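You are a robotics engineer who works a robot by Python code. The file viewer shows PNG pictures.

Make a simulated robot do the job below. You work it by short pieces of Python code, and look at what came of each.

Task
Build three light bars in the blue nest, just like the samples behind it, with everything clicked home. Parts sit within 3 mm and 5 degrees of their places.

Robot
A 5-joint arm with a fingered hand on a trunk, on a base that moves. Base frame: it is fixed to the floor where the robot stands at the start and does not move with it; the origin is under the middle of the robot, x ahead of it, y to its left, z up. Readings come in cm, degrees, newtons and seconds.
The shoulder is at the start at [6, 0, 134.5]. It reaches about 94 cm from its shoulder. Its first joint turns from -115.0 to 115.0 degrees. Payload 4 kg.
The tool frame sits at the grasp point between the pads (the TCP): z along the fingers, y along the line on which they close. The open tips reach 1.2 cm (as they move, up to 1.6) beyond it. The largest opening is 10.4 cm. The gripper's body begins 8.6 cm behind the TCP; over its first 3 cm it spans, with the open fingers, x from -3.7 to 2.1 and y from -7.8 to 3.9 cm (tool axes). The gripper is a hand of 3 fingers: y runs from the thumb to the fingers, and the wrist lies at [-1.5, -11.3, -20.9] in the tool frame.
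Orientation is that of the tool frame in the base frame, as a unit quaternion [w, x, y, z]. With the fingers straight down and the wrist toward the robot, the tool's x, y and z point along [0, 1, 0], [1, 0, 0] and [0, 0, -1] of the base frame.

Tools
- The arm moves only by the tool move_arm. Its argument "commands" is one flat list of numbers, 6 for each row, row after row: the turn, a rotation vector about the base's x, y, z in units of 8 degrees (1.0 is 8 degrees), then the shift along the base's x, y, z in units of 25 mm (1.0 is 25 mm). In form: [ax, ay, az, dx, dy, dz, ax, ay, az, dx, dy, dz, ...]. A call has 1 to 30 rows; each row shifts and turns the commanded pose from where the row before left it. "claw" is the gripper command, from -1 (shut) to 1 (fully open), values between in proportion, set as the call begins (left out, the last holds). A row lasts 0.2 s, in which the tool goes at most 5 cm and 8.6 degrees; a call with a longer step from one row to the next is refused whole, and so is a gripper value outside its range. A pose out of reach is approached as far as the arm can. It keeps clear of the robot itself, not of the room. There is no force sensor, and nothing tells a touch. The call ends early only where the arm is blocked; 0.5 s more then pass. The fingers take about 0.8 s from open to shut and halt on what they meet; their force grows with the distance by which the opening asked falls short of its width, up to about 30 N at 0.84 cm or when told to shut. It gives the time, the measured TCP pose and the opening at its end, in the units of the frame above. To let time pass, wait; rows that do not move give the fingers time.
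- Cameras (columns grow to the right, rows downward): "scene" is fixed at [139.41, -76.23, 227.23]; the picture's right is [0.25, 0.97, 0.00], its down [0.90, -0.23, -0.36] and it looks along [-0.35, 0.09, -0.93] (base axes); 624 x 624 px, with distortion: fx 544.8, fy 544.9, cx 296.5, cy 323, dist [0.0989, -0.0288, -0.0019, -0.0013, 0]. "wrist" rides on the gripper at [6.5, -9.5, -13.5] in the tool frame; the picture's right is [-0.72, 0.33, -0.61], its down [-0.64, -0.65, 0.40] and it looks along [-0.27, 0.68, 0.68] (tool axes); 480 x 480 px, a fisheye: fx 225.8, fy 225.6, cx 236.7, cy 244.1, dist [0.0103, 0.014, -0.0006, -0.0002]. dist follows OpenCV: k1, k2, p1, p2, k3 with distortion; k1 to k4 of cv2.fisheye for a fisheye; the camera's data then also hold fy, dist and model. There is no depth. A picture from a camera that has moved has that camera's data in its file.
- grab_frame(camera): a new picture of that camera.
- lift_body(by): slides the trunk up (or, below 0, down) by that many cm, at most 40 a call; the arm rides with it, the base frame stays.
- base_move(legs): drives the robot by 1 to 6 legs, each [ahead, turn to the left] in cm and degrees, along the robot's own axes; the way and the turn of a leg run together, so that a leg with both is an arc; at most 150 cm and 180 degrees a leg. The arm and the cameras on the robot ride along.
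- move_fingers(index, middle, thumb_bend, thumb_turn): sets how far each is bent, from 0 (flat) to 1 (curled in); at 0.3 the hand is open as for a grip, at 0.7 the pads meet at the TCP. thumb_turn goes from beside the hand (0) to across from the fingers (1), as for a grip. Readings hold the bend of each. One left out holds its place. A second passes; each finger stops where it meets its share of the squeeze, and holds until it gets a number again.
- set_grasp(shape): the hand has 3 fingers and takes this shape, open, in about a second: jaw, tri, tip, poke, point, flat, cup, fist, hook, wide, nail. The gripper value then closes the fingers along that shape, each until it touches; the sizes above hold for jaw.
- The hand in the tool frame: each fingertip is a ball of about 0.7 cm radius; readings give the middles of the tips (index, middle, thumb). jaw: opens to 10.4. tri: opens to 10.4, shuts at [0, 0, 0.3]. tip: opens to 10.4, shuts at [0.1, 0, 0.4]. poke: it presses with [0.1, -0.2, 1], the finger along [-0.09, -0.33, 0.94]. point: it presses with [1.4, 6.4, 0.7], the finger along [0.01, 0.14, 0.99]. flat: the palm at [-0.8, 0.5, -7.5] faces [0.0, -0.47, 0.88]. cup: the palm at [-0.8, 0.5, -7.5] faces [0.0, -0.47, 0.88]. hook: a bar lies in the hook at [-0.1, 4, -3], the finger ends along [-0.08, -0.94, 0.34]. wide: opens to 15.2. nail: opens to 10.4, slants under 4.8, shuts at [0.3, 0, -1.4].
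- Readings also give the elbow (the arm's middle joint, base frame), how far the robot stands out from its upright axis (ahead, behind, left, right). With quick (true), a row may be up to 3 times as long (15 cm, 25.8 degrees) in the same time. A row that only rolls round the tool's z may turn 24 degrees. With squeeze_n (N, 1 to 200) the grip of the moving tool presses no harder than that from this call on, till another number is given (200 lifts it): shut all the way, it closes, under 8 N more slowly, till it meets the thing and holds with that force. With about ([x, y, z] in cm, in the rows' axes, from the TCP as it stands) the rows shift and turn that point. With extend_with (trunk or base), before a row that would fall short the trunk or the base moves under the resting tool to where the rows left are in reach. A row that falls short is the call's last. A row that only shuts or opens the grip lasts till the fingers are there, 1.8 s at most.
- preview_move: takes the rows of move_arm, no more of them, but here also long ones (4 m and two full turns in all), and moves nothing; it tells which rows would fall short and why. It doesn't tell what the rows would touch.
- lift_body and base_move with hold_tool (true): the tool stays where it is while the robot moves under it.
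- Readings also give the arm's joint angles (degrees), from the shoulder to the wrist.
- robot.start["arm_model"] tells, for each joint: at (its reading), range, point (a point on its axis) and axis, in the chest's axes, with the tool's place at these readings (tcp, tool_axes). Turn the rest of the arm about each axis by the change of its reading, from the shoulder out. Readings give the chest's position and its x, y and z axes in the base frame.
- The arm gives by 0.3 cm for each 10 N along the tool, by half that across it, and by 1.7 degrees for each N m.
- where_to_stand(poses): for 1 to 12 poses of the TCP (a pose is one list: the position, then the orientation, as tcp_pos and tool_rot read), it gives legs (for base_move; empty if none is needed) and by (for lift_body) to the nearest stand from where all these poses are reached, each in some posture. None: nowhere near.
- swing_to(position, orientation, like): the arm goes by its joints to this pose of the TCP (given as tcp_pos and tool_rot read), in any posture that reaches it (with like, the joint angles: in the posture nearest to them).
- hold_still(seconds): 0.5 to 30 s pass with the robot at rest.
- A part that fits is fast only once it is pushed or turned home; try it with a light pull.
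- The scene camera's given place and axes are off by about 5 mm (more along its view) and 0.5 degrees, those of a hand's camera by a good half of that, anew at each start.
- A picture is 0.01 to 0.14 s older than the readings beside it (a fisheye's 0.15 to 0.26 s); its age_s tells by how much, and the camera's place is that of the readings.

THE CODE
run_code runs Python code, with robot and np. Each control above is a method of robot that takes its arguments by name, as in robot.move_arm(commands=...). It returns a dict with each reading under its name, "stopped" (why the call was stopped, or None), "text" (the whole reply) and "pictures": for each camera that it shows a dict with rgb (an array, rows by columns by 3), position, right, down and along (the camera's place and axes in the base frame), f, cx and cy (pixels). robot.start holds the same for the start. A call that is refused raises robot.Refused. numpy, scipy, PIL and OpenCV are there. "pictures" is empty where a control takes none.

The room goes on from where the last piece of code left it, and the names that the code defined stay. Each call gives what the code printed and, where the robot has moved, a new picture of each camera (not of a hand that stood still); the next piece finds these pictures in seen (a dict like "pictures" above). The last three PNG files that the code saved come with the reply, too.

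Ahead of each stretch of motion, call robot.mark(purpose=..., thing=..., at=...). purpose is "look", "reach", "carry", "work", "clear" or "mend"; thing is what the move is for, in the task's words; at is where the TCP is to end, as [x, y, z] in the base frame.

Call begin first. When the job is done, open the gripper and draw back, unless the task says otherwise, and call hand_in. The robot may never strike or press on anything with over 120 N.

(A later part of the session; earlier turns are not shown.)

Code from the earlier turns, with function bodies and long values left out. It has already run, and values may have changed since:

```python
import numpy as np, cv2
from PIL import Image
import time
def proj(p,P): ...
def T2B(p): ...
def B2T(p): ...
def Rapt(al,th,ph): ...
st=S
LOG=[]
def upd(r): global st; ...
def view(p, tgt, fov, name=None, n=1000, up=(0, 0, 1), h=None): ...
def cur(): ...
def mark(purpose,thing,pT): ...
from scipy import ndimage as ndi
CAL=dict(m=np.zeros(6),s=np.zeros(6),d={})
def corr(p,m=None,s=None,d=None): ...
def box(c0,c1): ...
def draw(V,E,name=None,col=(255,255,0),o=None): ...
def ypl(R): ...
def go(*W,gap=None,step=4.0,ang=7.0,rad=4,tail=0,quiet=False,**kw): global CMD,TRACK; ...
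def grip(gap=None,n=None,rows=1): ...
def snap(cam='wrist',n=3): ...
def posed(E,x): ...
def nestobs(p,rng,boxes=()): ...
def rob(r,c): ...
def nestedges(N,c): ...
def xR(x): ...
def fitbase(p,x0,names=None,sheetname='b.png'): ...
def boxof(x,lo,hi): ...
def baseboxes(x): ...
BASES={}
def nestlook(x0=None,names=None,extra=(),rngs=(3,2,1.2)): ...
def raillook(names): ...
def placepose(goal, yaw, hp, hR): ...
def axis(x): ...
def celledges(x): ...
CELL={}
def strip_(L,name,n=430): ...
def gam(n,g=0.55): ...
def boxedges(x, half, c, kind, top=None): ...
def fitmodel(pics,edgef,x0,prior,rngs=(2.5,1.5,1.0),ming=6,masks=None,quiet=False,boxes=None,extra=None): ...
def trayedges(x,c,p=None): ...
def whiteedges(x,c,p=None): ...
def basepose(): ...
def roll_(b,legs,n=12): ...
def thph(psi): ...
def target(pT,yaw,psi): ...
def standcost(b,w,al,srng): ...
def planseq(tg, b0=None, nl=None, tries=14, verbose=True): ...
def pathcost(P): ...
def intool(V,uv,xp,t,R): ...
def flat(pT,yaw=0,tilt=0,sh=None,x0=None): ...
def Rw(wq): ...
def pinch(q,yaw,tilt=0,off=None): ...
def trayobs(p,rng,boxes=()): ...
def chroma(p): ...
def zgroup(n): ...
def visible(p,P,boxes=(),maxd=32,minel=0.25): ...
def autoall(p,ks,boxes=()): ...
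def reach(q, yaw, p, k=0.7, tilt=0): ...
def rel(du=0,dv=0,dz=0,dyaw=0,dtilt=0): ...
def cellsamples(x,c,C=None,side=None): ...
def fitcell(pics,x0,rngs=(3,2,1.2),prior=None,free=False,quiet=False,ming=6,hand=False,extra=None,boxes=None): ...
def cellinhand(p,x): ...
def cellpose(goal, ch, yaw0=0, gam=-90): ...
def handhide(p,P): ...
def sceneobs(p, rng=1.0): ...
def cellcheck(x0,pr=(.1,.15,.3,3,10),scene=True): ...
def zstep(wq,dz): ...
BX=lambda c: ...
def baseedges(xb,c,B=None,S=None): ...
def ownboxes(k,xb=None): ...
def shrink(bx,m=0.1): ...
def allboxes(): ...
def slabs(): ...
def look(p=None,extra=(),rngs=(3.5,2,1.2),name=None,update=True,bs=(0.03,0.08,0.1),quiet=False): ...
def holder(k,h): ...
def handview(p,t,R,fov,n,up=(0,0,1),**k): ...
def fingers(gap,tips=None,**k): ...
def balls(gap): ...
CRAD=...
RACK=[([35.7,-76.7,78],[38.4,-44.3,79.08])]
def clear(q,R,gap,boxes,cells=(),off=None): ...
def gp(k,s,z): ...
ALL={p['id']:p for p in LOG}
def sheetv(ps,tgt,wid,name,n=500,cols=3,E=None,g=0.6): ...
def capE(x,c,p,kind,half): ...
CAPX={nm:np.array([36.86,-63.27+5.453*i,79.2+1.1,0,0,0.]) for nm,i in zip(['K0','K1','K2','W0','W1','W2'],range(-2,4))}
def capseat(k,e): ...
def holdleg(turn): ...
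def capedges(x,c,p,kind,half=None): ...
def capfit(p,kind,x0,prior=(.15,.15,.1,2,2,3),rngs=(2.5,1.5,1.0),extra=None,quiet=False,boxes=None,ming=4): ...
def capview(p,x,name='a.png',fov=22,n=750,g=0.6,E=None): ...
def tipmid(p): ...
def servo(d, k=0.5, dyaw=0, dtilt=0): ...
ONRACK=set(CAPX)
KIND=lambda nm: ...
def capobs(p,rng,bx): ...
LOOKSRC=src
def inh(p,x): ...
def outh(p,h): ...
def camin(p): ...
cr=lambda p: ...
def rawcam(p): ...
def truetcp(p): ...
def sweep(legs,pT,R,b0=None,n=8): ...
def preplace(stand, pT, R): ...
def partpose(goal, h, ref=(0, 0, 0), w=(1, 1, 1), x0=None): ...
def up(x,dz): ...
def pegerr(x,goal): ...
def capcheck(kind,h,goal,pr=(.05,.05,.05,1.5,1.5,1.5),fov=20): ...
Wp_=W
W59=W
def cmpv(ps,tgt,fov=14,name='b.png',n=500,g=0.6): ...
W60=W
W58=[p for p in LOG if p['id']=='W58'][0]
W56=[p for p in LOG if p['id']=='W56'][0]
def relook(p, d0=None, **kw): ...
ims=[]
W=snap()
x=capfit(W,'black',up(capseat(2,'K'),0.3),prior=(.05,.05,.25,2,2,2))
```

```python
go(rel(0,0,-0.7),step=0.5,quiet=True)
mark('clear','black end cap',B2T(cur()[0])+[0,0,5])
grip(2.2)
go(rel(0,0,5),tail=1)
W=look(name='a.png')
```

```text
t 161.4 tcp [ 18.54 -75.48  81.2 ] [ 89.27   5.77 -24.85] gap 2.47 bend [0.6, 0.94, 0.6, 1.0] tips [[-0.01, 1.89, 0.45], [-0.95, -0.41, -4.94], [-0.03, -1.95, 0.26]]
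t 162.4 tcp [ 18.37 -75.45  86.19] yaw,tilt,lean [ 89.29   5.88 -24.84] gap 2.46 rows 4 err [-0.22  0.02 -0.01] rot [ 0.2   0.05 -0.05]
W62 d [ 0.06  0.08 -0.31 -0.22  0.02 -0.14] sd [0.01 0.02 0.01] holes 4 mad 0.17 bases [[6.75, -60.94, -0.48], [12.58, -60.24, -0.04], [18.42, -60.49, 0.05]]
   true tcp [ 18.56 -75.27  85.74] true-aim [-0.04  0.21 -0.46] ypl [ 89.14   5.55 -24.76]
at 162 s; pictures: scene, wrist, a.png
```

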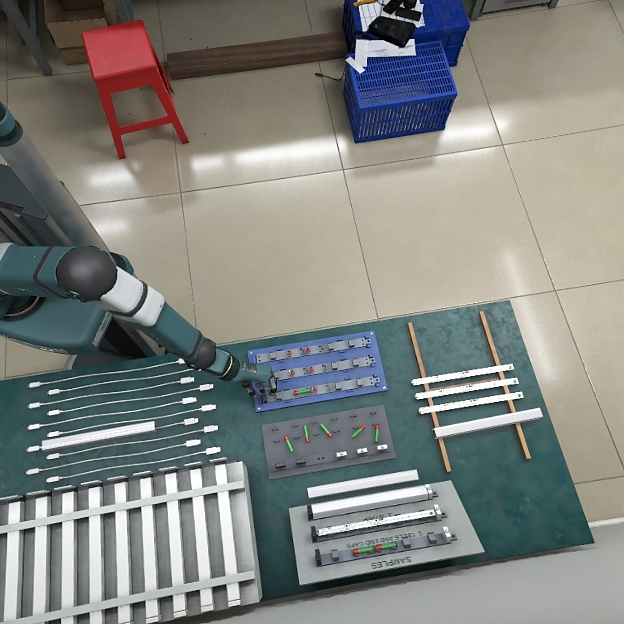

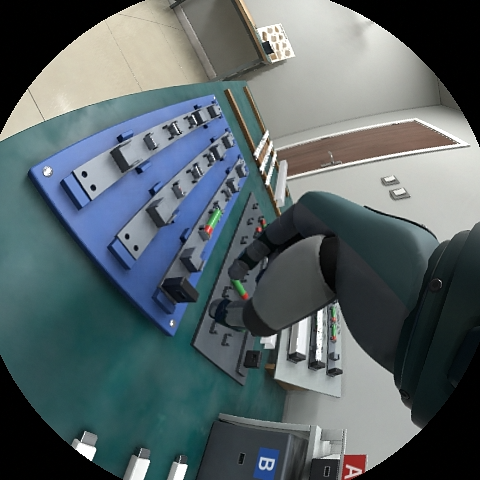

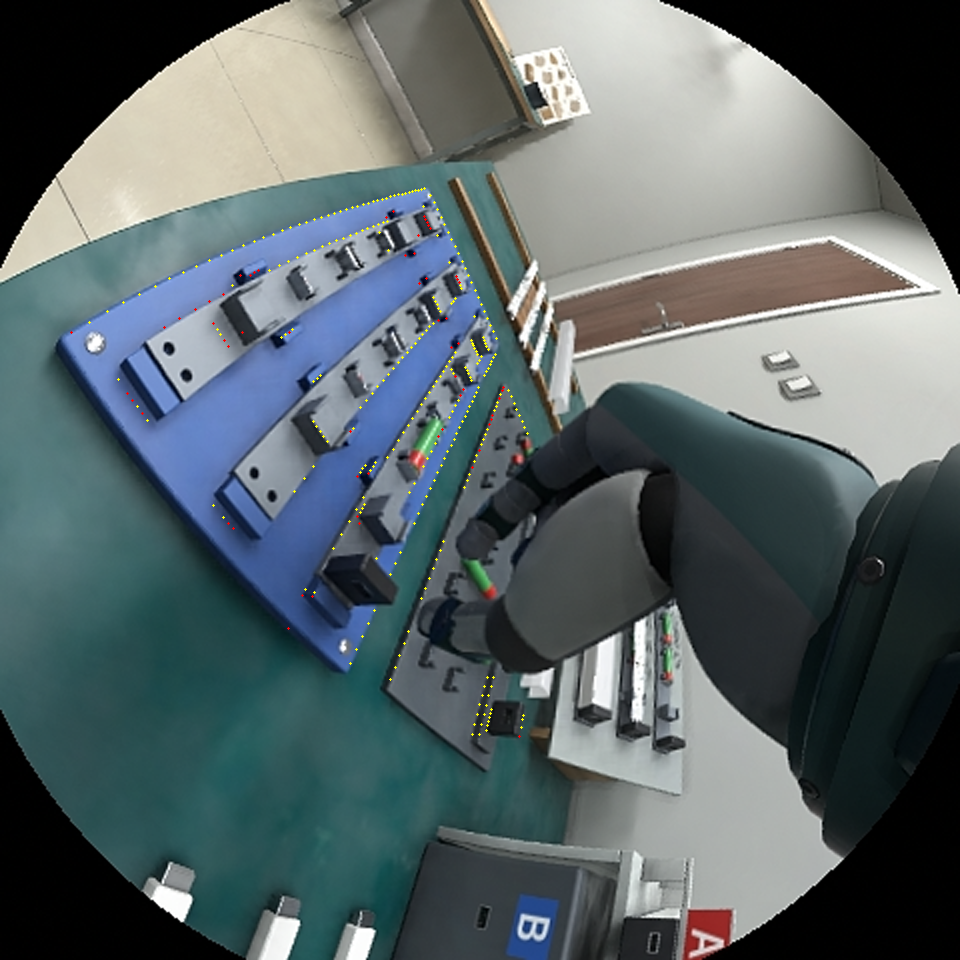

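```python
BASES[0]=np.array([6.77,-60.48,79.43,0,0,-.19]);BASES[1]=np.array([12.59,-60.54,79.43,0,0,-.08]);BASES[2]=np.array([18.42,-60.55,79.43,0,0,.03])
exec(LOOKSRC.replace('def look(','def look0(').replace("p['bases']={k:xb(z,k) for k in range(3)}","p['bases']={k:xb(z,k) for k in range(3)};p['score']=int((abs(s.fun[:-15])<0.9).sum());p['sd']=sd[:3]"))
LASTD=[np.array([-.15,-.22,0,0,0,0.])]
def look(p=None,name=None,update=True,extra=(),quiet=False):
    p=p or snap();best=None
    for d in [LASTD[0],np.zeros(6)]+[LASTD[0]+np.r_[a,b,c,0,0,0] for a,b,c in((.25,0,0),(-.25,0,0),(0,.25,0),(0,-.25,0),(0,0,.25),(0,0,-.25))]:
        CAL['d'][p['id']]=np.array(d,float);look0(p,extra=extra,rngs=(3,2,1.2),update=False,bs=(.01,.01,.02),quiet=True)
        if best is None or p['score']>best[0]: best=(p['score'],CAL['d'][p['id']].copy())
    CAL['d'][p['id']]=best[1];look0(p,extra=extra,rngs=(1.5,1.2),update=False,name=name,quiet=quiet);LASTD[0]=CAL['d'][p['id']].copy()
    for k in range(3):
        dv=p['bases'][k]-BASES[k]
        if np.abs(dv[:2]).max()>0.12: print('   base',k,'seems moved by',dv)
        elif update: BASES[k]=BASES[k]+0.5*dv
    return p
t0=time.time();look(W,name='a.png');print(time.time()-t0,W['score'])
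x=capfit(W,'black',capseat(2,'K'),prior=(.05,.05,.2,2,2,2));capview(W,x,name='b.png',fov=24,E=posed(box([-1.3,-15.6,-.55],[1.3,15.6,0]),BASES[2]))
```

```text
W62 d [ 0.05 -0.23 -0.32 -0.05 -0.09 -0.08] sd [0.01 0.01 0.01] holes 4 mad 0.10 bases [[6.76, -60.46, -0.18], [12.59, -60.53, -0.06], [18.42, -60.57, 0.04]]
   true tcp [ 18.55 -75.57  85.74] true-aim [-0.04 -0.1  -0.46] ypl [ 89.21   5.72 -24.87]
14.1395583152771 466
cap [ 18.46 -75.54  80.62  -0.71   0.34  92.55] sd [0.03 0.03 0.04 0.69 0.87 0.54] n 70 mad 0.07
at 162 s; pictures: scene, wrist, a.png, b.png
```

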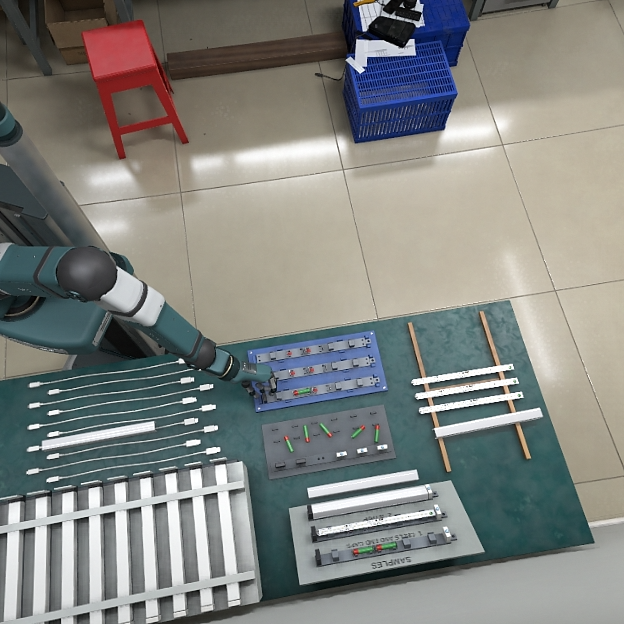

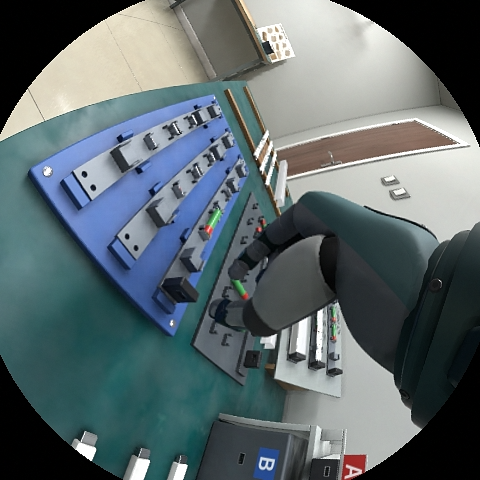

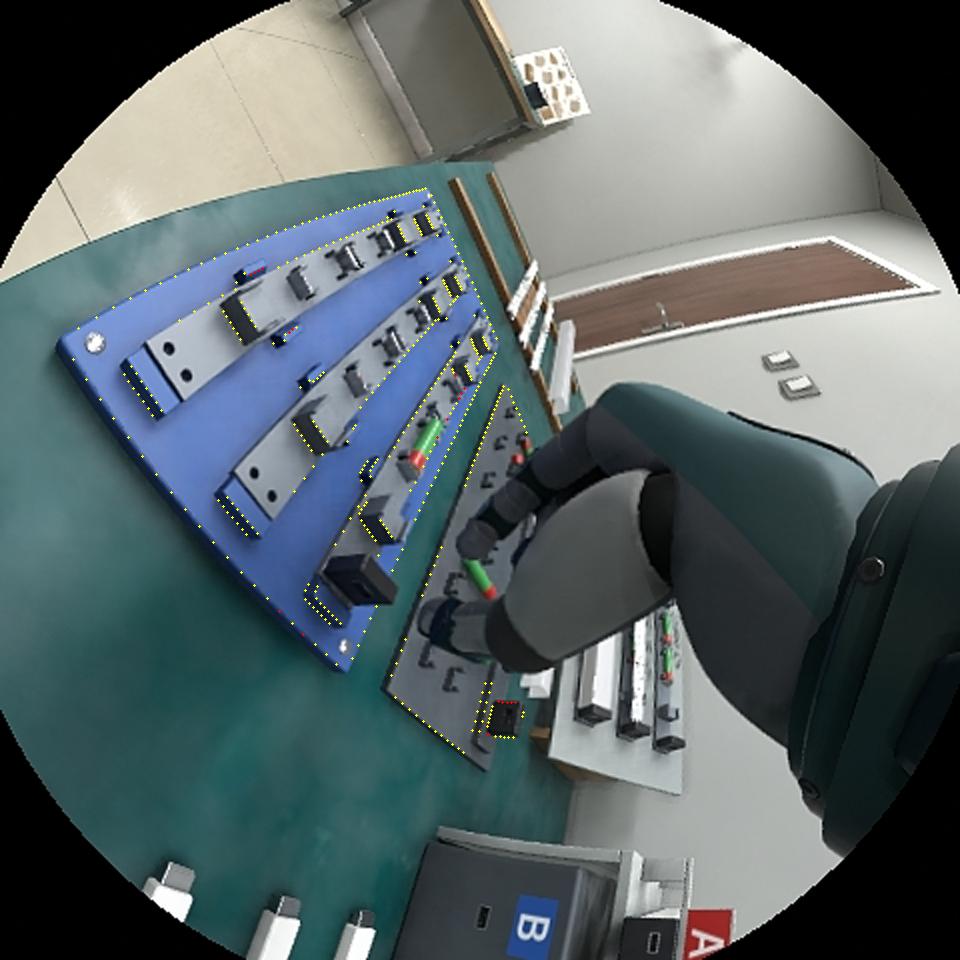

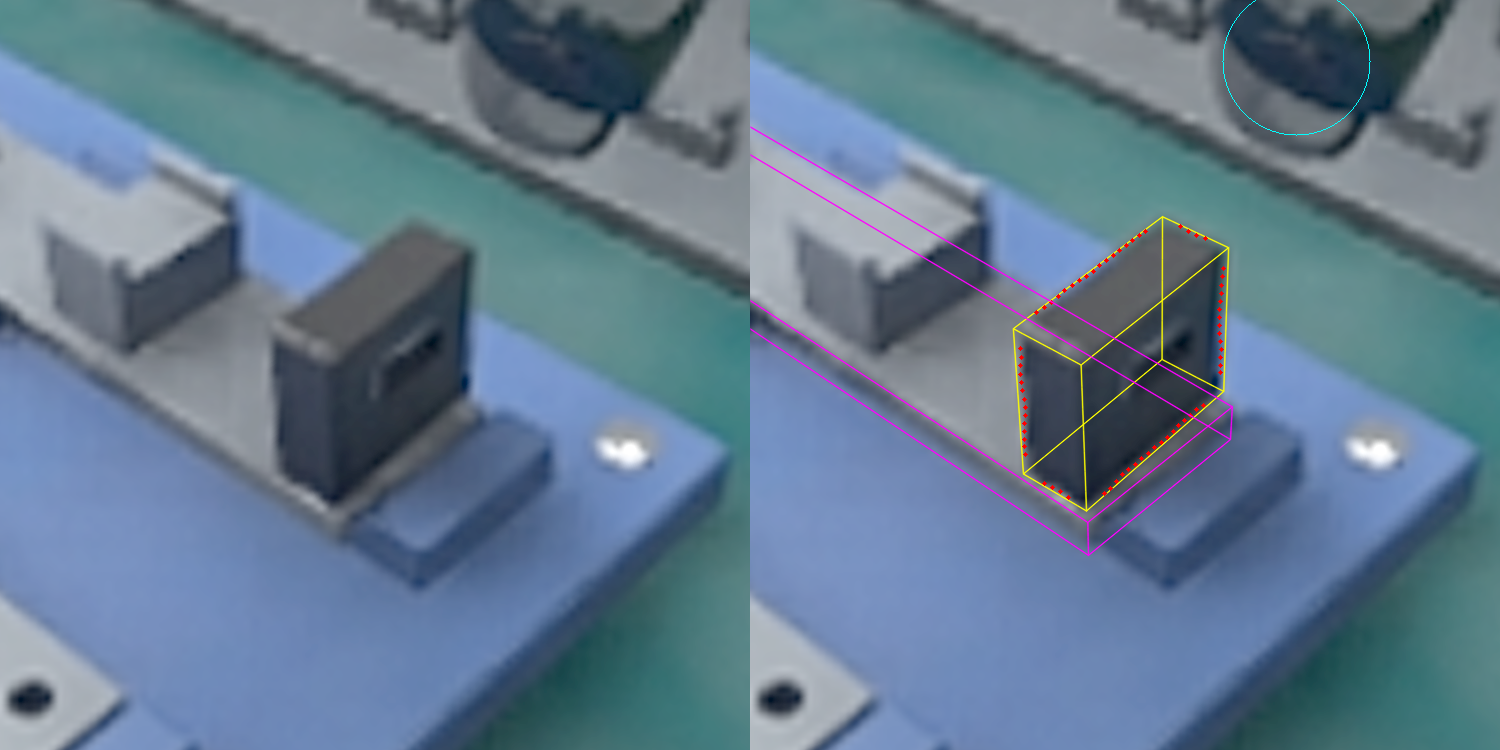

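```python
ID=lambda i:[p for p in LOG if p['id']==i][0]
def planeview(p,o,a,b,na,nb,s):
    X,Y=np.meshgrid((np.arange(int(na*s))+.5)/s,(np.arange(int(nb*s))+.5)/s);P=np.array(o)+X[...,None]*np.array(a)+Y[...,None]*np.array(b)
    uv=proj(corr(p),T2B(P.reshape(-1,3)).reshape(P.shape)).astype(np.float32);return cv2.remap(p['rgb'],uv[...,0],uv[...,1],cv2.INTER_CUBIC)
ids=['W56','W57','W58','W59','W60','W61','W62'];ims=[]
from PIL import ImageDraw
rows=[]
for i in ids:
    p=ID(i);im=planeview(p,[17.14,-74.2,82.4],[0,-1,0],[0,0,-1],2.2,3.8,100);ims.append(im)
    L=im.astype(float).mean(2);pr=L[:,105:150].mean(1);B=(im[...,2].astype(float)-im[...,0])[:,20:150].mean(1)
    g=ndi.gaussian_filter1d(pr,4,order=1);gb=ndi.gaussian_filter1d(B,4,order=1)
    zb=82.4-(220+g[220:320].argmax())/100;zs=82.4-(270+gb[270:370].argmax())/100;zt=82.4-(20+g[20:110].argmin())/100
    gx=ndi.gaussian_filter1d(L[150:240].mean(0),4,order=1);vl=-74.2-(40+gx[40:110].argmin())/100
    print(i,'cap bottom %.2f top %.2f base bottom %.2f  diff %.2f %.2f left %.2f'%(zb,zt,zs,zb-zs,zt-zs,vl))
Image.fromarray(np.hstack(ims)).save('a.png');gam('a.png',0.6)
```

```text
W56 cap bottom 79.56 top 81.79 base bottom 78.97  diff 0.59 2.82 left -75.17
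W57 cap bottom 79.60 top 81.75 base bottom 79.03  diff 0.57 2.72 left -75.23
W58 cap bottom 79.74 top 81.91 base bottom 79.02  diff 0.72 2.89 left -75.19
W59 cap bottom 79.64 top 81.80 base bottom 79.05  diff 0.59 2.75 left -75.20
W60 cap bottom 79.64 top 81.73 base bottom 79.07  diff 0.57 2.66 left -75.18
W61 cap bottom 79.99 top 82.15 base bottom 79.42  diff 0.57 2.73 left -75.23
W62 cap bottom 79.59 top 81.74 base bottom 79.01  diff 0.58 2.73 left -75.20
at 162 s; pictures: a.png
```

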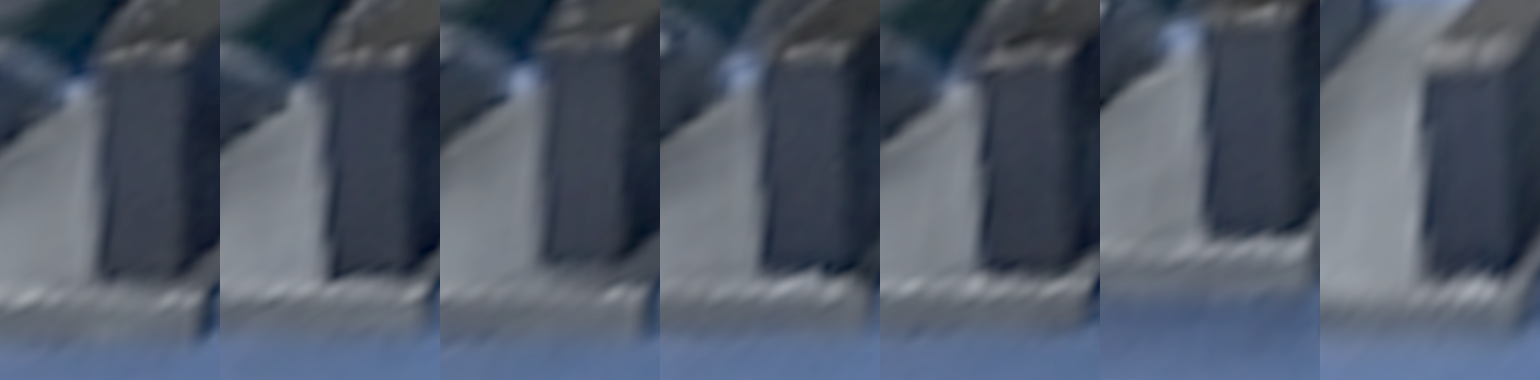

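```python
def ef(z,c,p):
    E=boxedges(np.r_[z[:3],0,0,z[3]],z[4:7],c,'black');return [(e[0],e[1],e[2],e[3],e[4] and e[5]=='sil') for e in E]
z,O=fitmodel([ID('W62')],ef,[18.42,-75.52,80.6,90,.44,1.26,1.11],[.05,.05,.05,5,.1,.1,.1],ming=4,masks=np.ones((480,480),bool))
im=planeview(ID('W62'),[16.5,-74,81.75],[1,0,0],[0,-1,0],4,3,200);im2=planeview(ID('W62'),[16.5,-74,79.5],[1,0,0],[0,-1,0],4,3,200)
Image.fromarray(np.hstack([im,im2])).save('a.png');gam('a.png',0.6)
# the nail hand as the last picture showed it
p=ID('W48');t,R=truetcp(p);V=view(corr(p),t+R@[0,0,-2],50,n=1000);o=V['rgb'].copy()
for f in p['st']['fingertips']:
    q=T2B(t+R@f);c=proj(V,q);cv2.circle(o,tuple(int(a) for a in c),int(0.7/np.linalg.norm(q-V['position'])*V['f']),(0,255,255),1)
G=[[t+R@[0.2,y,z0] for z0 in(-6,0)] for y in range(-6,7)]+[[t+R@[0.2,y,z0] for y in(-6,6)] for z0 in range(-6,1)]
draw(V,G,o=o);Image.fromarray(o).save('b.png');gam('b.png',0.6)
```

```text
fit [ 18.46 -75.54  80.62  92.88   0.45   1.25   1.11] sd [0.03 0.03 0.03 0.86 0.01 0.02 0.02] n [42] mad 0.06
at 162 s; pictures: a.png, b.png
```

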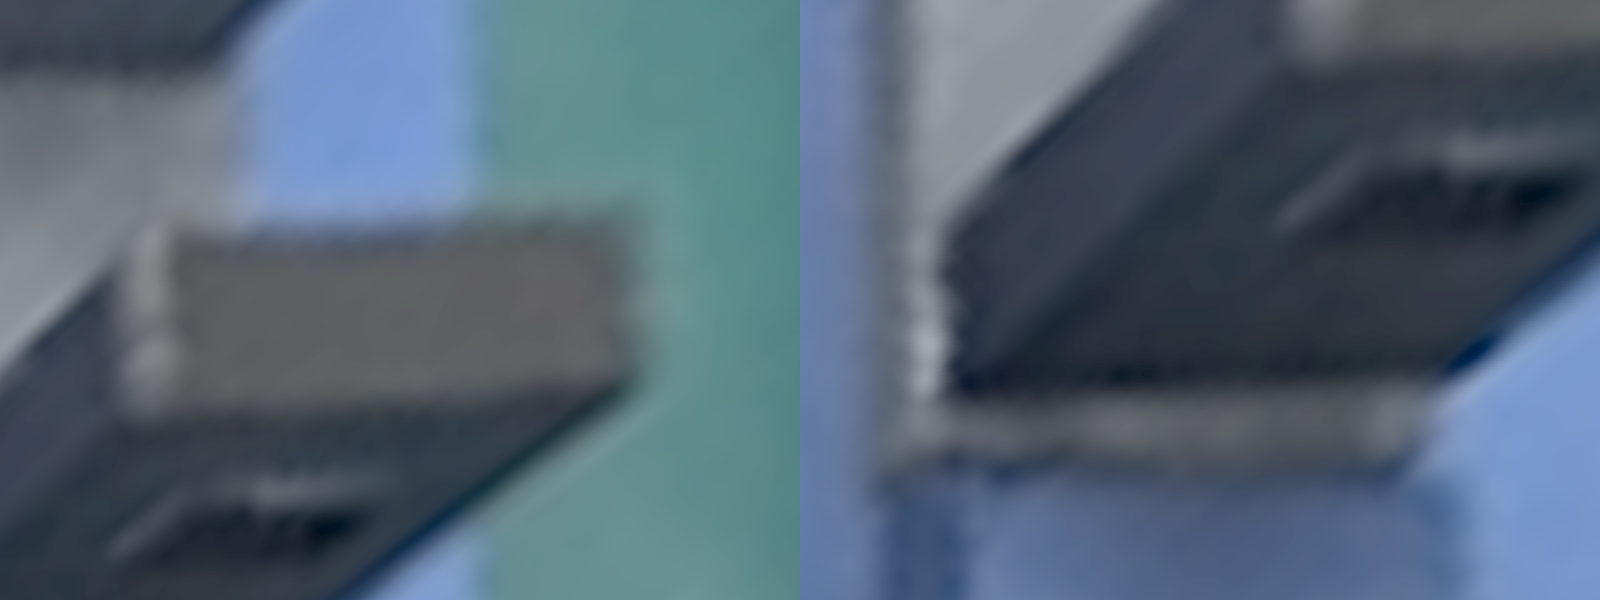

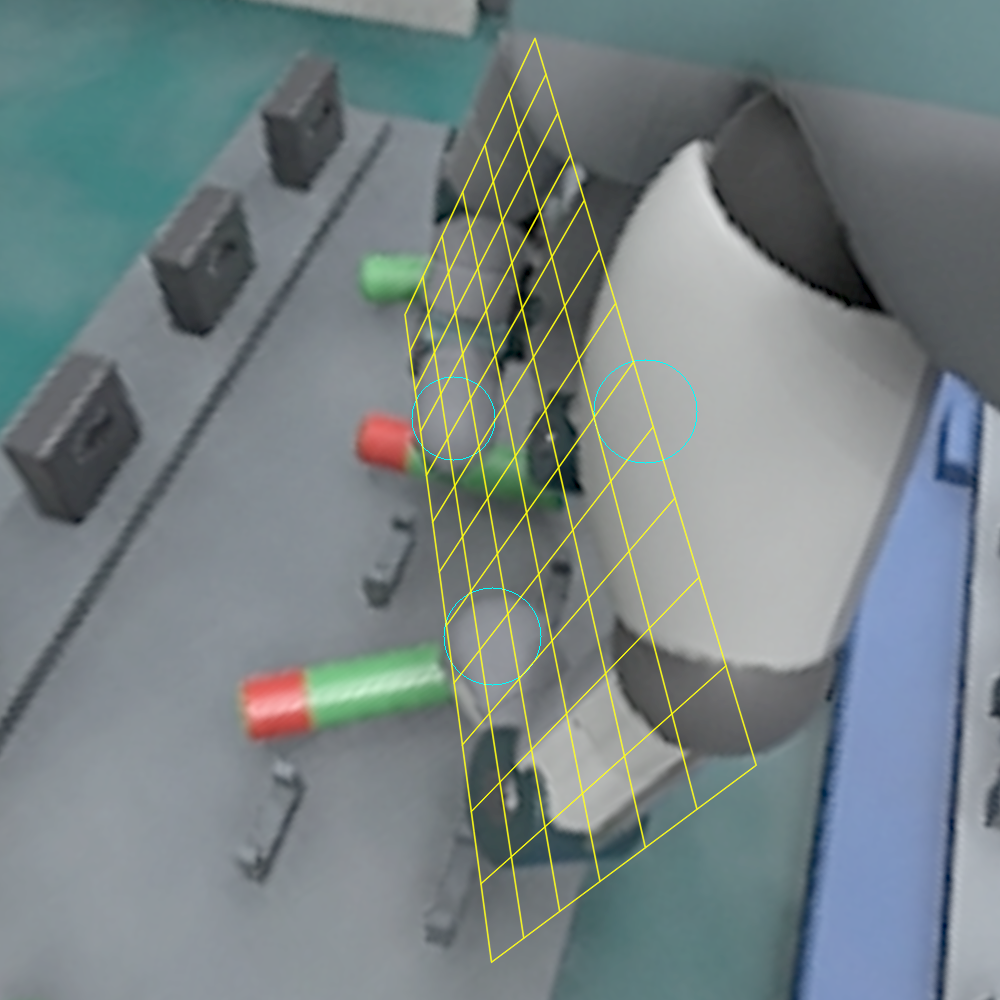

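```python
p=ID('W48');s=ID('S47');t,R=truetcp(p)
def drawballs(V,t,R,B,o,col=(255,255,0)):
    for b in B:
        q=T2B(t+R@b[:3]);c=proj(V,q);cv2.circle(o,tuple(int(a) for a in c),int(b[3]/np.linalg.norm(q-V['position'])*V['f']),col,1)
B=np.array([[.22,-2.09,-1.51,.7],[.2,-3.9,-1.7,.9],[.1,-3.9,-4.6,1.2],[.22,2.09,-1.38,.7],[.2,3.34,-1.4,.8],[.2,4.8,-3.2,.9],[-.9,-.38,-4.67,.7],[-1,.3,-3.1,.85],[-1,2.6,-2.8,.95]])
V=view(corr(p),t+R@[0,0,-2],44,n=800);o=((V['rgb']/255.)**.6*255).astype(np.uint8);drawballs(V,t,R,B,o)
V2=view(corr(s),t+R@[0,0,-2],6,n=800,up=(1,0,0));o2=((V2['rgb']/255.)**.6*255).astype(np.uint8);drawballs(V2,t,R,B,o2)
Image.fromarray(np.hstack([o,o2])).save('a.png')
q=view(corr(p),t+R@[0,-2.8,-1.4],16,n=800);q2=view(corr(p),t+R@[0,2.8,-1.6],16,n=800);Image.fromarray(np.hstack([q['rgb'],q2['rgb']])).save('b.png');gam('b.png',.6)
```

```text
at 162 s; pictures: a.png, b.png
```

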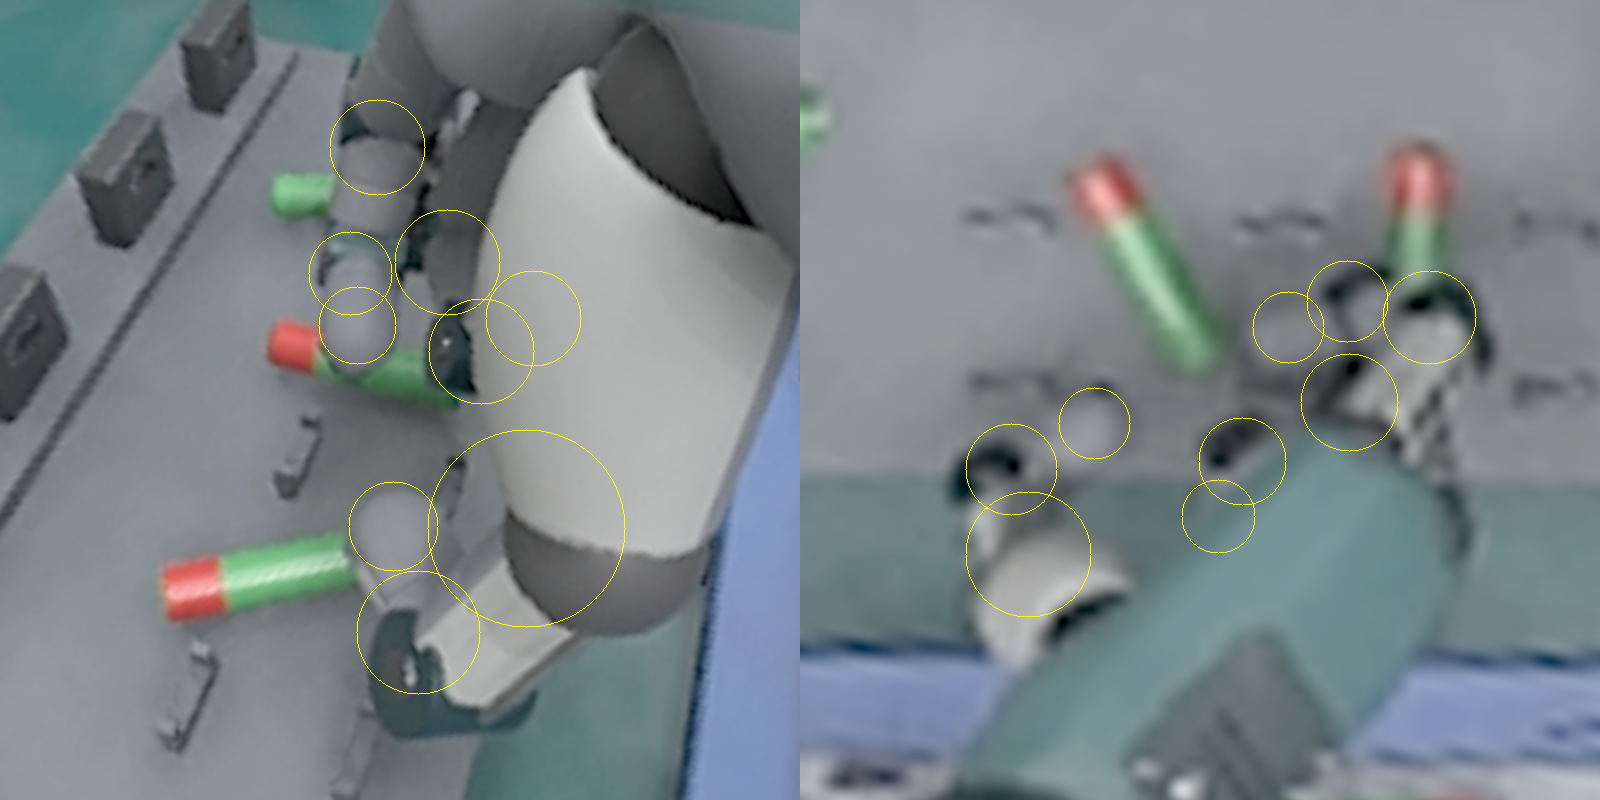

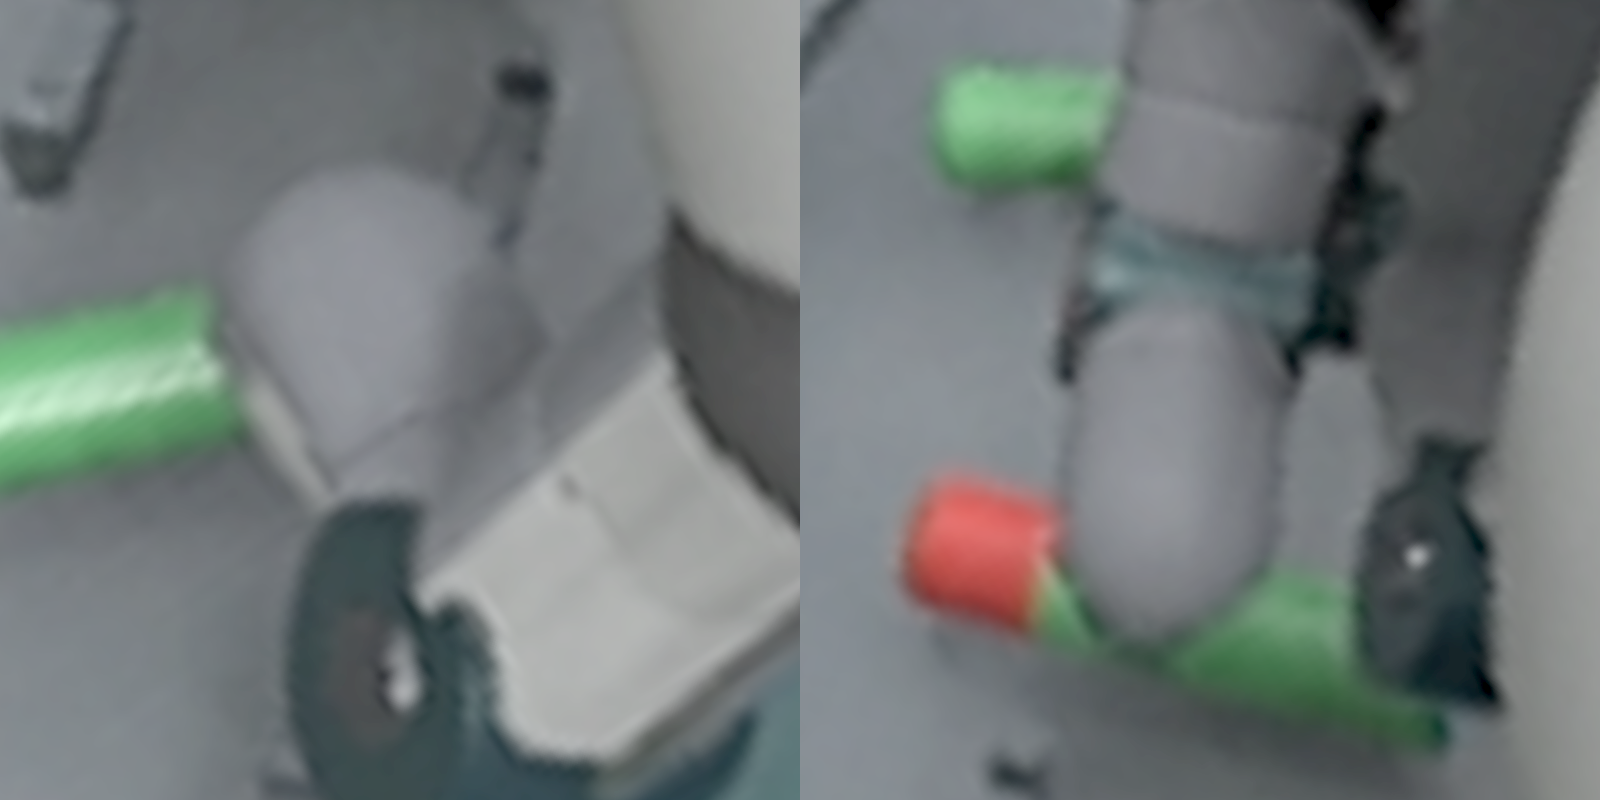

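```python
NAIL=np.array([0.22,0,-1.45])
def nballs(h):
    ch=[[(.22,-h,-1.5,.68),(.2,-h-1.1,-1.7,.8),(.2,-h-2.26,-1.9,.95),(.1,-h-2.2,-4.8,1.15),(0,-h-1.5,-8,1.7)],
        [(.22,h,-1.4,.64),(.2,h+1.5,-1.7,.8),(.2,h+2.9,-3.3,.92),(.2,h+2.2,-7.3,1.)],
        [(-.9,-.38,-4.67,.7),(-1,.3,-3.1,.85),(-1,2.7,-2.8,.95),(-1.1,3.3,-7,1.)]]
    return np.array([np.array(a)+(np.array(b)-a)*t for c in ch for a,b in zip(c[:-1],c[1:]) for t in np.linspace(0,1,6)])
def distto(B,P,boxes,cells):
    out=[]
    for lo,hi in boxes: out.append((np.linalg.norm(np.maximum(np.maximum(np.array(lo)-P,P-hi),0),axis=1)-B[:,3]).min())
    for x in cells:
        a=axis(x);s=np.clip((P-x[:3])@a,-2.0,2.0);out.append((np.linalg.norm(P-x[:3]-s[:,None]*a,axis=1)-B[:,3]-0.55).min())
    return np.array(out)
def trayboxes(caps=None): return list(CRAD)+list(RACK if isinstance(RACK[0][0],(list,tuple,np.ndarray)) else [RACK])[:1]+[boxof(CAPX[n],[-.5,-1.3,-1.1],[.5,1.3,1.1+(.5 if n[0]=='W' else 0)]) for n in (ONRACK if caps is None else caps)]
print(CRAD[:4],RACK)
def Ryp(yaw,psi): return Rapt(yaw-psi,*thph(psi))
def nailsearch(k,yaws,psif,others,caps=None,ss=np.arange(-1.5,1.51,.1),m=0.28,top=5):
    x=CELL[k];res=[];bx=trayboxes(caps)
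    for yaw in yaws:
        R=Ryp(yaw,psif(yaw));sk=abs(np.sin(np.radians(yaw-x[3])));h=(1.22+m)/sk;B=nballs(h)
        for s in ss:
            q=gp(k,s,78.58+0.72);c=min(distto(Bb,(Bb[:,:3]-NAIL)@R.T+q,bx,[CELL[j] for j in others]).min() for Bb in (B,nballs(1.2)));res.append((c,yaw,s,h))
    res.sort(reverse=True);print(k,[np.round(r,2).tolist() for r in res[:top]]);return res
r=nailsearch(3,range(78,104,3),lambda y:y-60,[2,4,5,6])
r=nailsearch(4,range(90,112,3),lambda y:min(y-60,41),[2,5,6])
r=nailsearch(2,range(84,108,3),lambda y:min(y-60,41),[5,6])
r=nailsearch(5,range(5,60,5),lambda y:0,[6]);r=nailsearch(5,range(5,60,5),lambda y:0,[6],caps=[])
r=nailsearch(6,range(50,96,5),lambda y:y-55,[5],caps=[]);r=nailsearch(6,range(50,96,5),lambda y:y-55,[],caps=[])
```

```text
[([26.94, -75.12, 78], [27.3, -73.38, 79.13]), ([26.94, -75.12, 78], [27.3, -74.84, 79.68]), ([26.94, -73.66, 78], [27.3, -73.38, 79.68]), ([30.2, -75.12, 78], [30.56, -73.38, 79.13])] [([35.7, -76.7, 78], [38.4, -44.3, 79.08])]
3 [[0.17, 84.0, -0.7, 1.51], [0.14, 87.0, -0.5, 1.5], [0.11, 87.0, -0.6, 1.5], [0.09, 84.0, -0.8, 1.51], [0.08, 90.0, -0.4, 1.5]]
4 [[0.41, 90.0, -0.9, 1.74], [0.39, 90.0, -0.8, 1.74], [0.35, 90.0, -1.0, 1.74], [0.3, 90.0, -0.7, 1.74], [0.29, 90.0, -1.1, 1.74]]
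2 [[1.06, 90.0, -1.5, 1.55], [1.05, 93.0, -1.5, 1.53], [0.98, 90.0, -1.4, 1.55], [0.97, 87.0, -1.5, 1.57], [0.95, 93.0, -1.4, 1.53]]
5 [[0.37, 45.0, -1.4, 1.55], [0.28, 45.0, -1.3, 1.55], [0.27, 45.0, -1.5, 1.55], [0.23, 50.0, -1.2, 1.59], [0.2, 50.0, -1.1, 1.59]]
5 [[0.37, 40.0, -1.5, 1.52], [0.37, 45.0, -1.4, 1.55], [0.28, 45.0, -1.3, 1.55], [0.27, 40.0, -1.4, 1.52], [0.27, 45.0, -1.5, 1.55]]
6 [[0.89, 90.0, -1.4, 1.58], [0.83, 90.0, -1.3, 1.58], [0.81, 90.0, -1.5, 1.58], [0.79, 95.0, -1.2, 1.63], [0.77, 90.0, -1.2, 1.58]]
6 [[1.41, 90.0, -0.8, 1.58], [1.37, 90.0, -0.9, 1.58], [1.34, 90.0, -0.7, 1.58], [1.28, 90.0, -1.0, 1.58], [1.28, 95.0, -0.7, 1.63]]
at 162 s; pictures: none, as the robot has not moved
```

```python
q=gp(3,-0.6,80.9);mark('reach','cell',q-[0,0,3])
upd(robot.set_grasp(shape='nail'))
wq=pinch(q,86,0,off=NAIL);print(wq)
go([24,-70.5,85.5,wq[3],wq[4]],zstep(wq,2.5),wq,gap=2.4,rad=3,tail=2,squeeze_n=30)
print(st['fingertips'],st['bend'])
W=look()
def nailview(p,fov=34,n=750,E=None,name='a.png'):
    t,R=truetcp(p);f=np.array(p['st']['fingertips']);V=view(corr(p),t+R@[0,-.5,-1],fov,n=n);raw=((V['rgb']/255.)**.65*255).astype(np.uint8);o=raw.copy()
    drawballs(V,t,R,np.c_[f[::2],[.65,.68]],o,(0,255,255))
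    if E is not None: draw(V,E,o=o)
    Image.fromarray(np.hstack([raw,o])).save(name)
xc=fitcell([W],CELL[3],prior=(.15,.15,.03,3,1),hand=False);nailview(W,E=celledges(xc));print(tipmid(W),gp(3,-.6,79.3))
```

```text
[np.float64(29.869455395640657), np.float64(-65.98378736133479), np.float64(79.65427050616847), np.float64(42.788761942206165), np.float64(35.50087338966564)]
t 172.1 tcp [ 29.97 -65.99  79.73] yaw,tilt,lean [ 85.78  -0.07 -23.17] gap 2.29 rows 8 err [ 0.1  -0.    0.08] rot [-0.06  0.07 -0.22]
[[0.27, 1.57, -1.5], [-0.9, -0.39, -4.9], [0.23, -1.91, -1.59]] [0.73, 0.94, 0.5, 1.0]
W63 d [ 0.02 -0.08  0.15 -0.12 -0.02 -0.16] sd [0.   0.01 0.01] holes 0 mad 0.11 bases [[6.82, -60.46, -0.28], [12.62, -60.53, -0.13], [18.44, -60.57, -0.0]]
   true tcp [ 29.98 -65.94  79.78] true-aim [0.12 0.05 0.14] ypl [ 85.67  -0.14 -23.03]
cell [ 29.7  -65.82  79.14   2.6   -0.12] sd [0.04 0.03 0.03 0.94 0.94] n [16] mad 0.13
[ 29.14 -66.05  81.11] [ 29.1  -65.93  79.3 ]
at 172 s; pictures: scene, wrist, a.png
```

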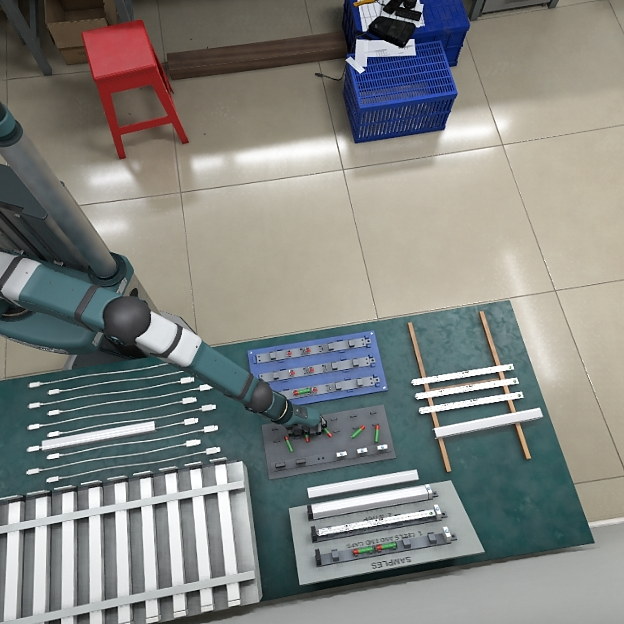

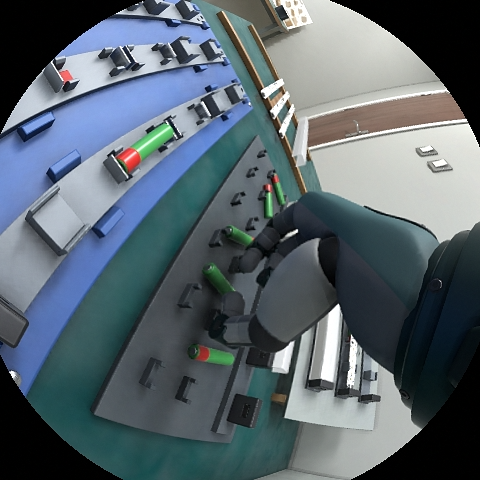

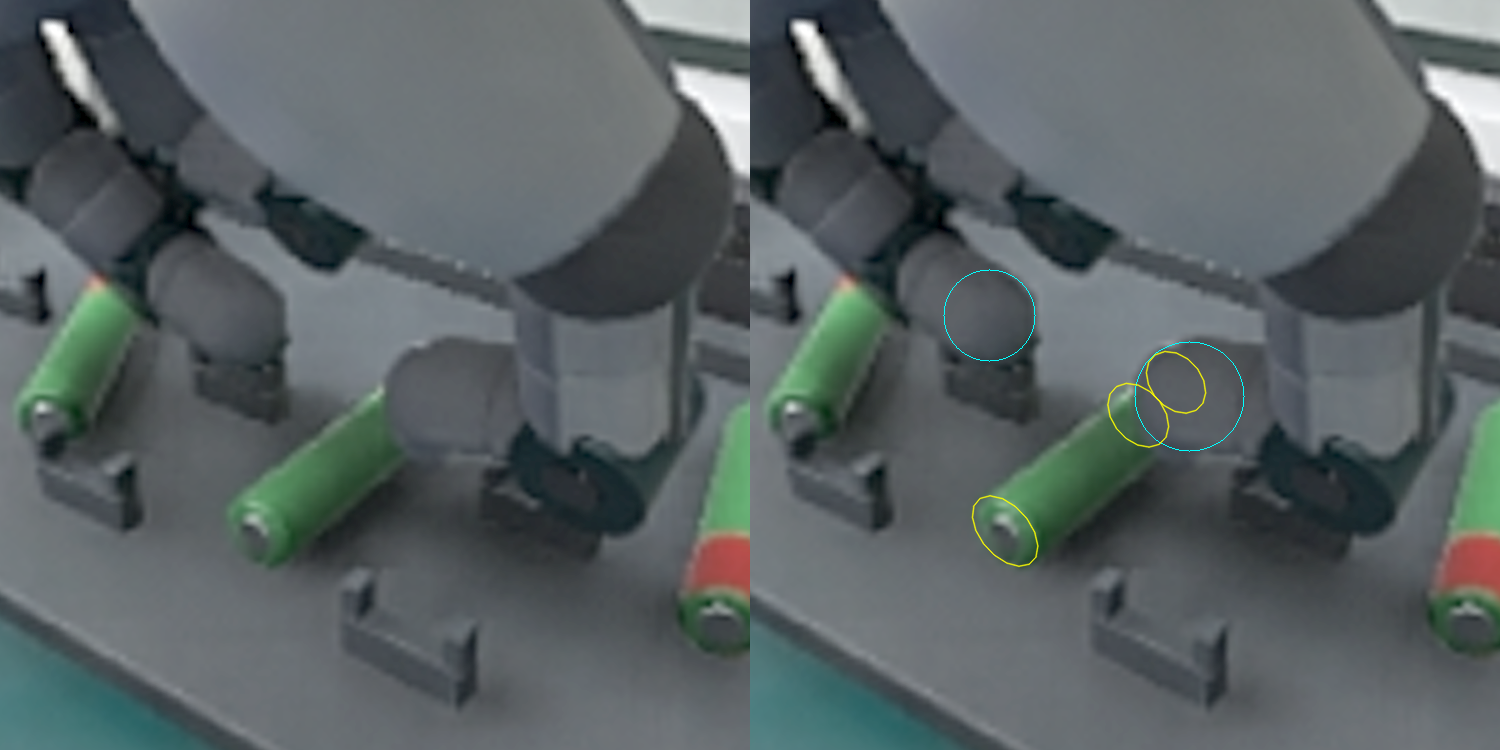

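```python
CELL[3]=np.array([29.7,-65.86,79.15,1,0])
d=gp(3,-.62,79.2)-tipmid(W);print(d)
w1=servo(d,k=0.7)
go(zstep(w1,1.2),w1,step=0.8,gap=2.0,tail=1,rad=0.5)
W=look();xc=fitcell([W],CELL[3],prior=(.15,.15,.03,3,1),hand=False);nailview(W,E=celledges(xc));print(tipmid(W),st['fingertips'])
```

```text
[-0.06  0.17 -1.91]
t 173.4 tcp [ 29.77 -65.72  78.01] yaw,tilt,lean [ 85.85   0.27 -23.14] gap 2.05 rows 5 err [-0.07  0.09  0.25] rot [ 0.27 -0.01 -0.15]
W64 d [ 0.04 -0.02  0.09 -0.    0.   -0.19] sd [0.   0.01 0.01] holes 0 mad 0.11 bases [[6.82, -60.44, -0.28], [12.61, -60.5, -0.21], [18.45, -60.57, -0.01]]
   true tcp [ 29.88 -65.68  78.2 ] true-aim [0.05 0.13 0.45] ypl [ 85.74   0.19 -23.03]
cell [ 29.68 -65.88  79.15   1.39   0.04] sd [0.05 0.09 0.03 2.49 0.97] n [3] mad 0.04
[ 29.09 -65.7   79.48] [[0.27, 1.57, -1.5], [-0.9, -0.37, -4.63], [0.17, -1.73, -1.48]]
at 173 s; pictures: scene, wrist, a.png
```

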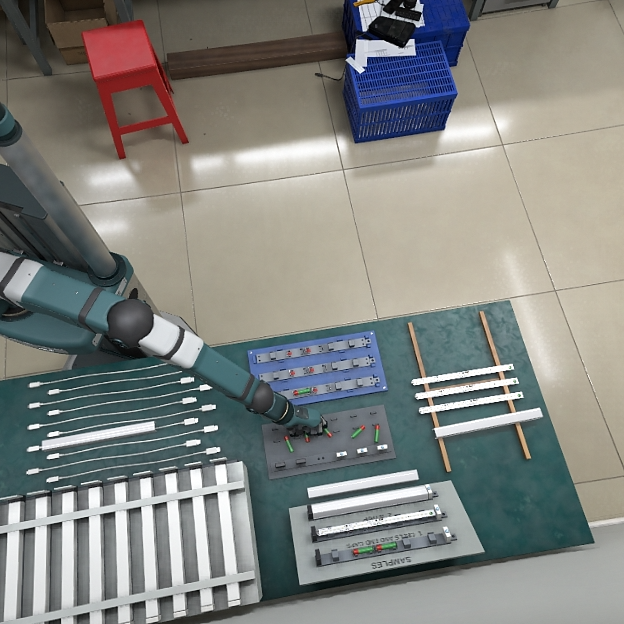

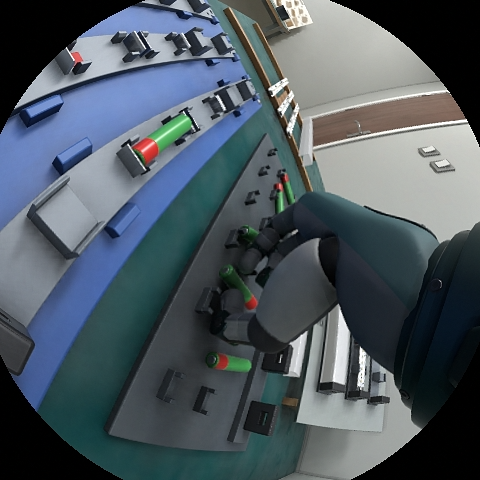

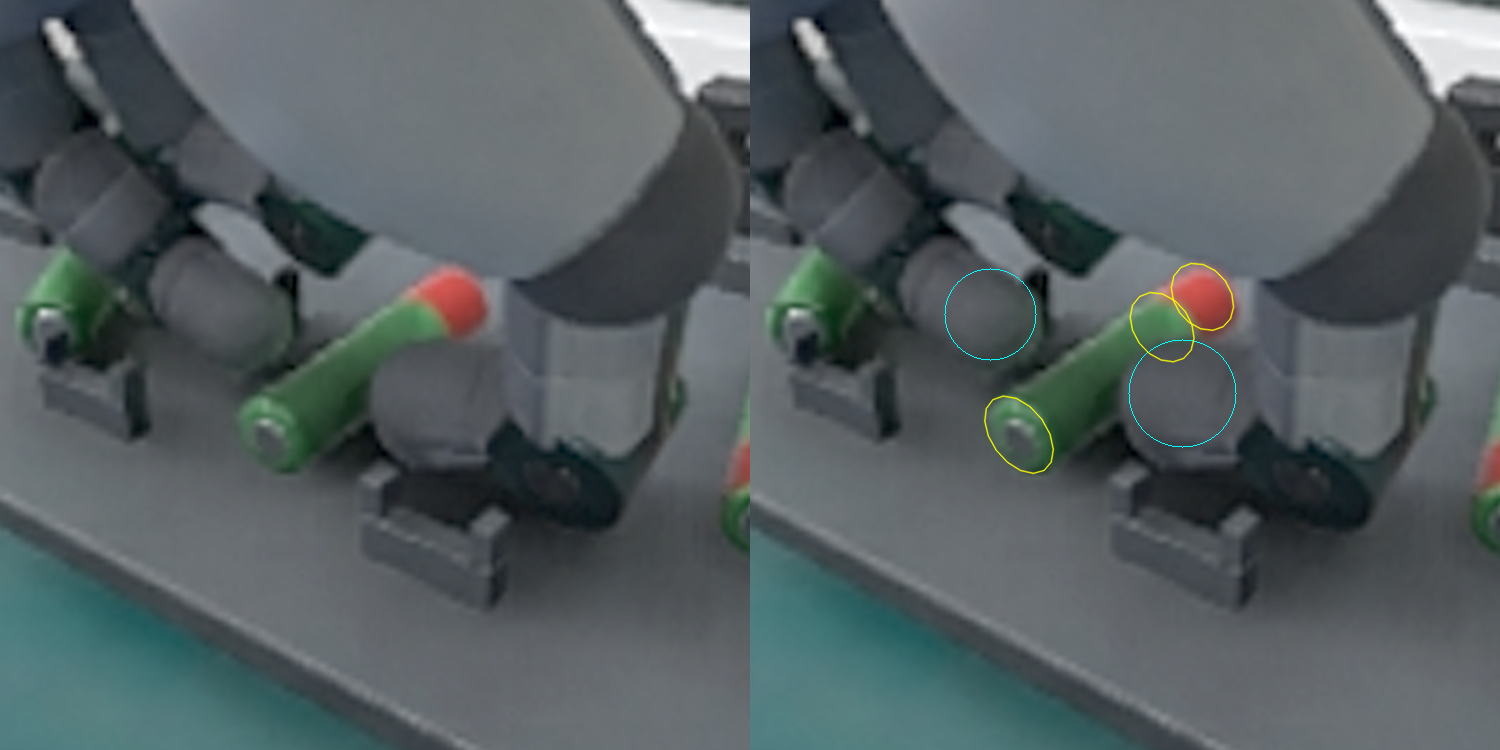

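```python
go(rel(0,-0.1,0.12),gap=0,squeeze_n=6,quiet=True)
grip(n=6)
W=look();xc=fitcell([W],CELL[3],prior=(.15,.25,.15,6,3),hand=False);nailview(W,E=celledges(xc));print(tipmid(W),st['fingertips'])
```

```text
t 174.9 tcp [ 29.78 -65.64  78.25] [ 85.74   0.29 -23.14] gap 0.81 bend [0.75, 0.95, 0.5, 1.0] tips [[0.39, 0.89, -1.4], [-0.91, -0.37, -5.1], [0.31, -1.18, -1.66]]
W65 d [-0.07 -0.08 -0.01 -0.06  0.1  -0.19] sd [0.   0.01 0.01] holes 0 mad 0.11 bases [[6.82, -60.45, -0.28], [12.61, -60.51, -0.23], [18.44, -60.56, 0.01]]
   true tcp [ 29.95 -65.62  78.18] true-aim [0.12 0.29 0.31] ypl [ 85.7    0.27 -23.07]
cell [ 29.68 -65.67  79.19  -2.2   -0.74] sd [0.11 0.17 0.11 5.18 2.72] n [2] mad 0.07
[ 29.02 -65.7   79.45] [[0.39, 0.89, -1.4], [-0.91, -0.37, -5.1], [0.31, -1.18, -1.66]]
at 175 s; pictures: scene, wrist, a.png
```

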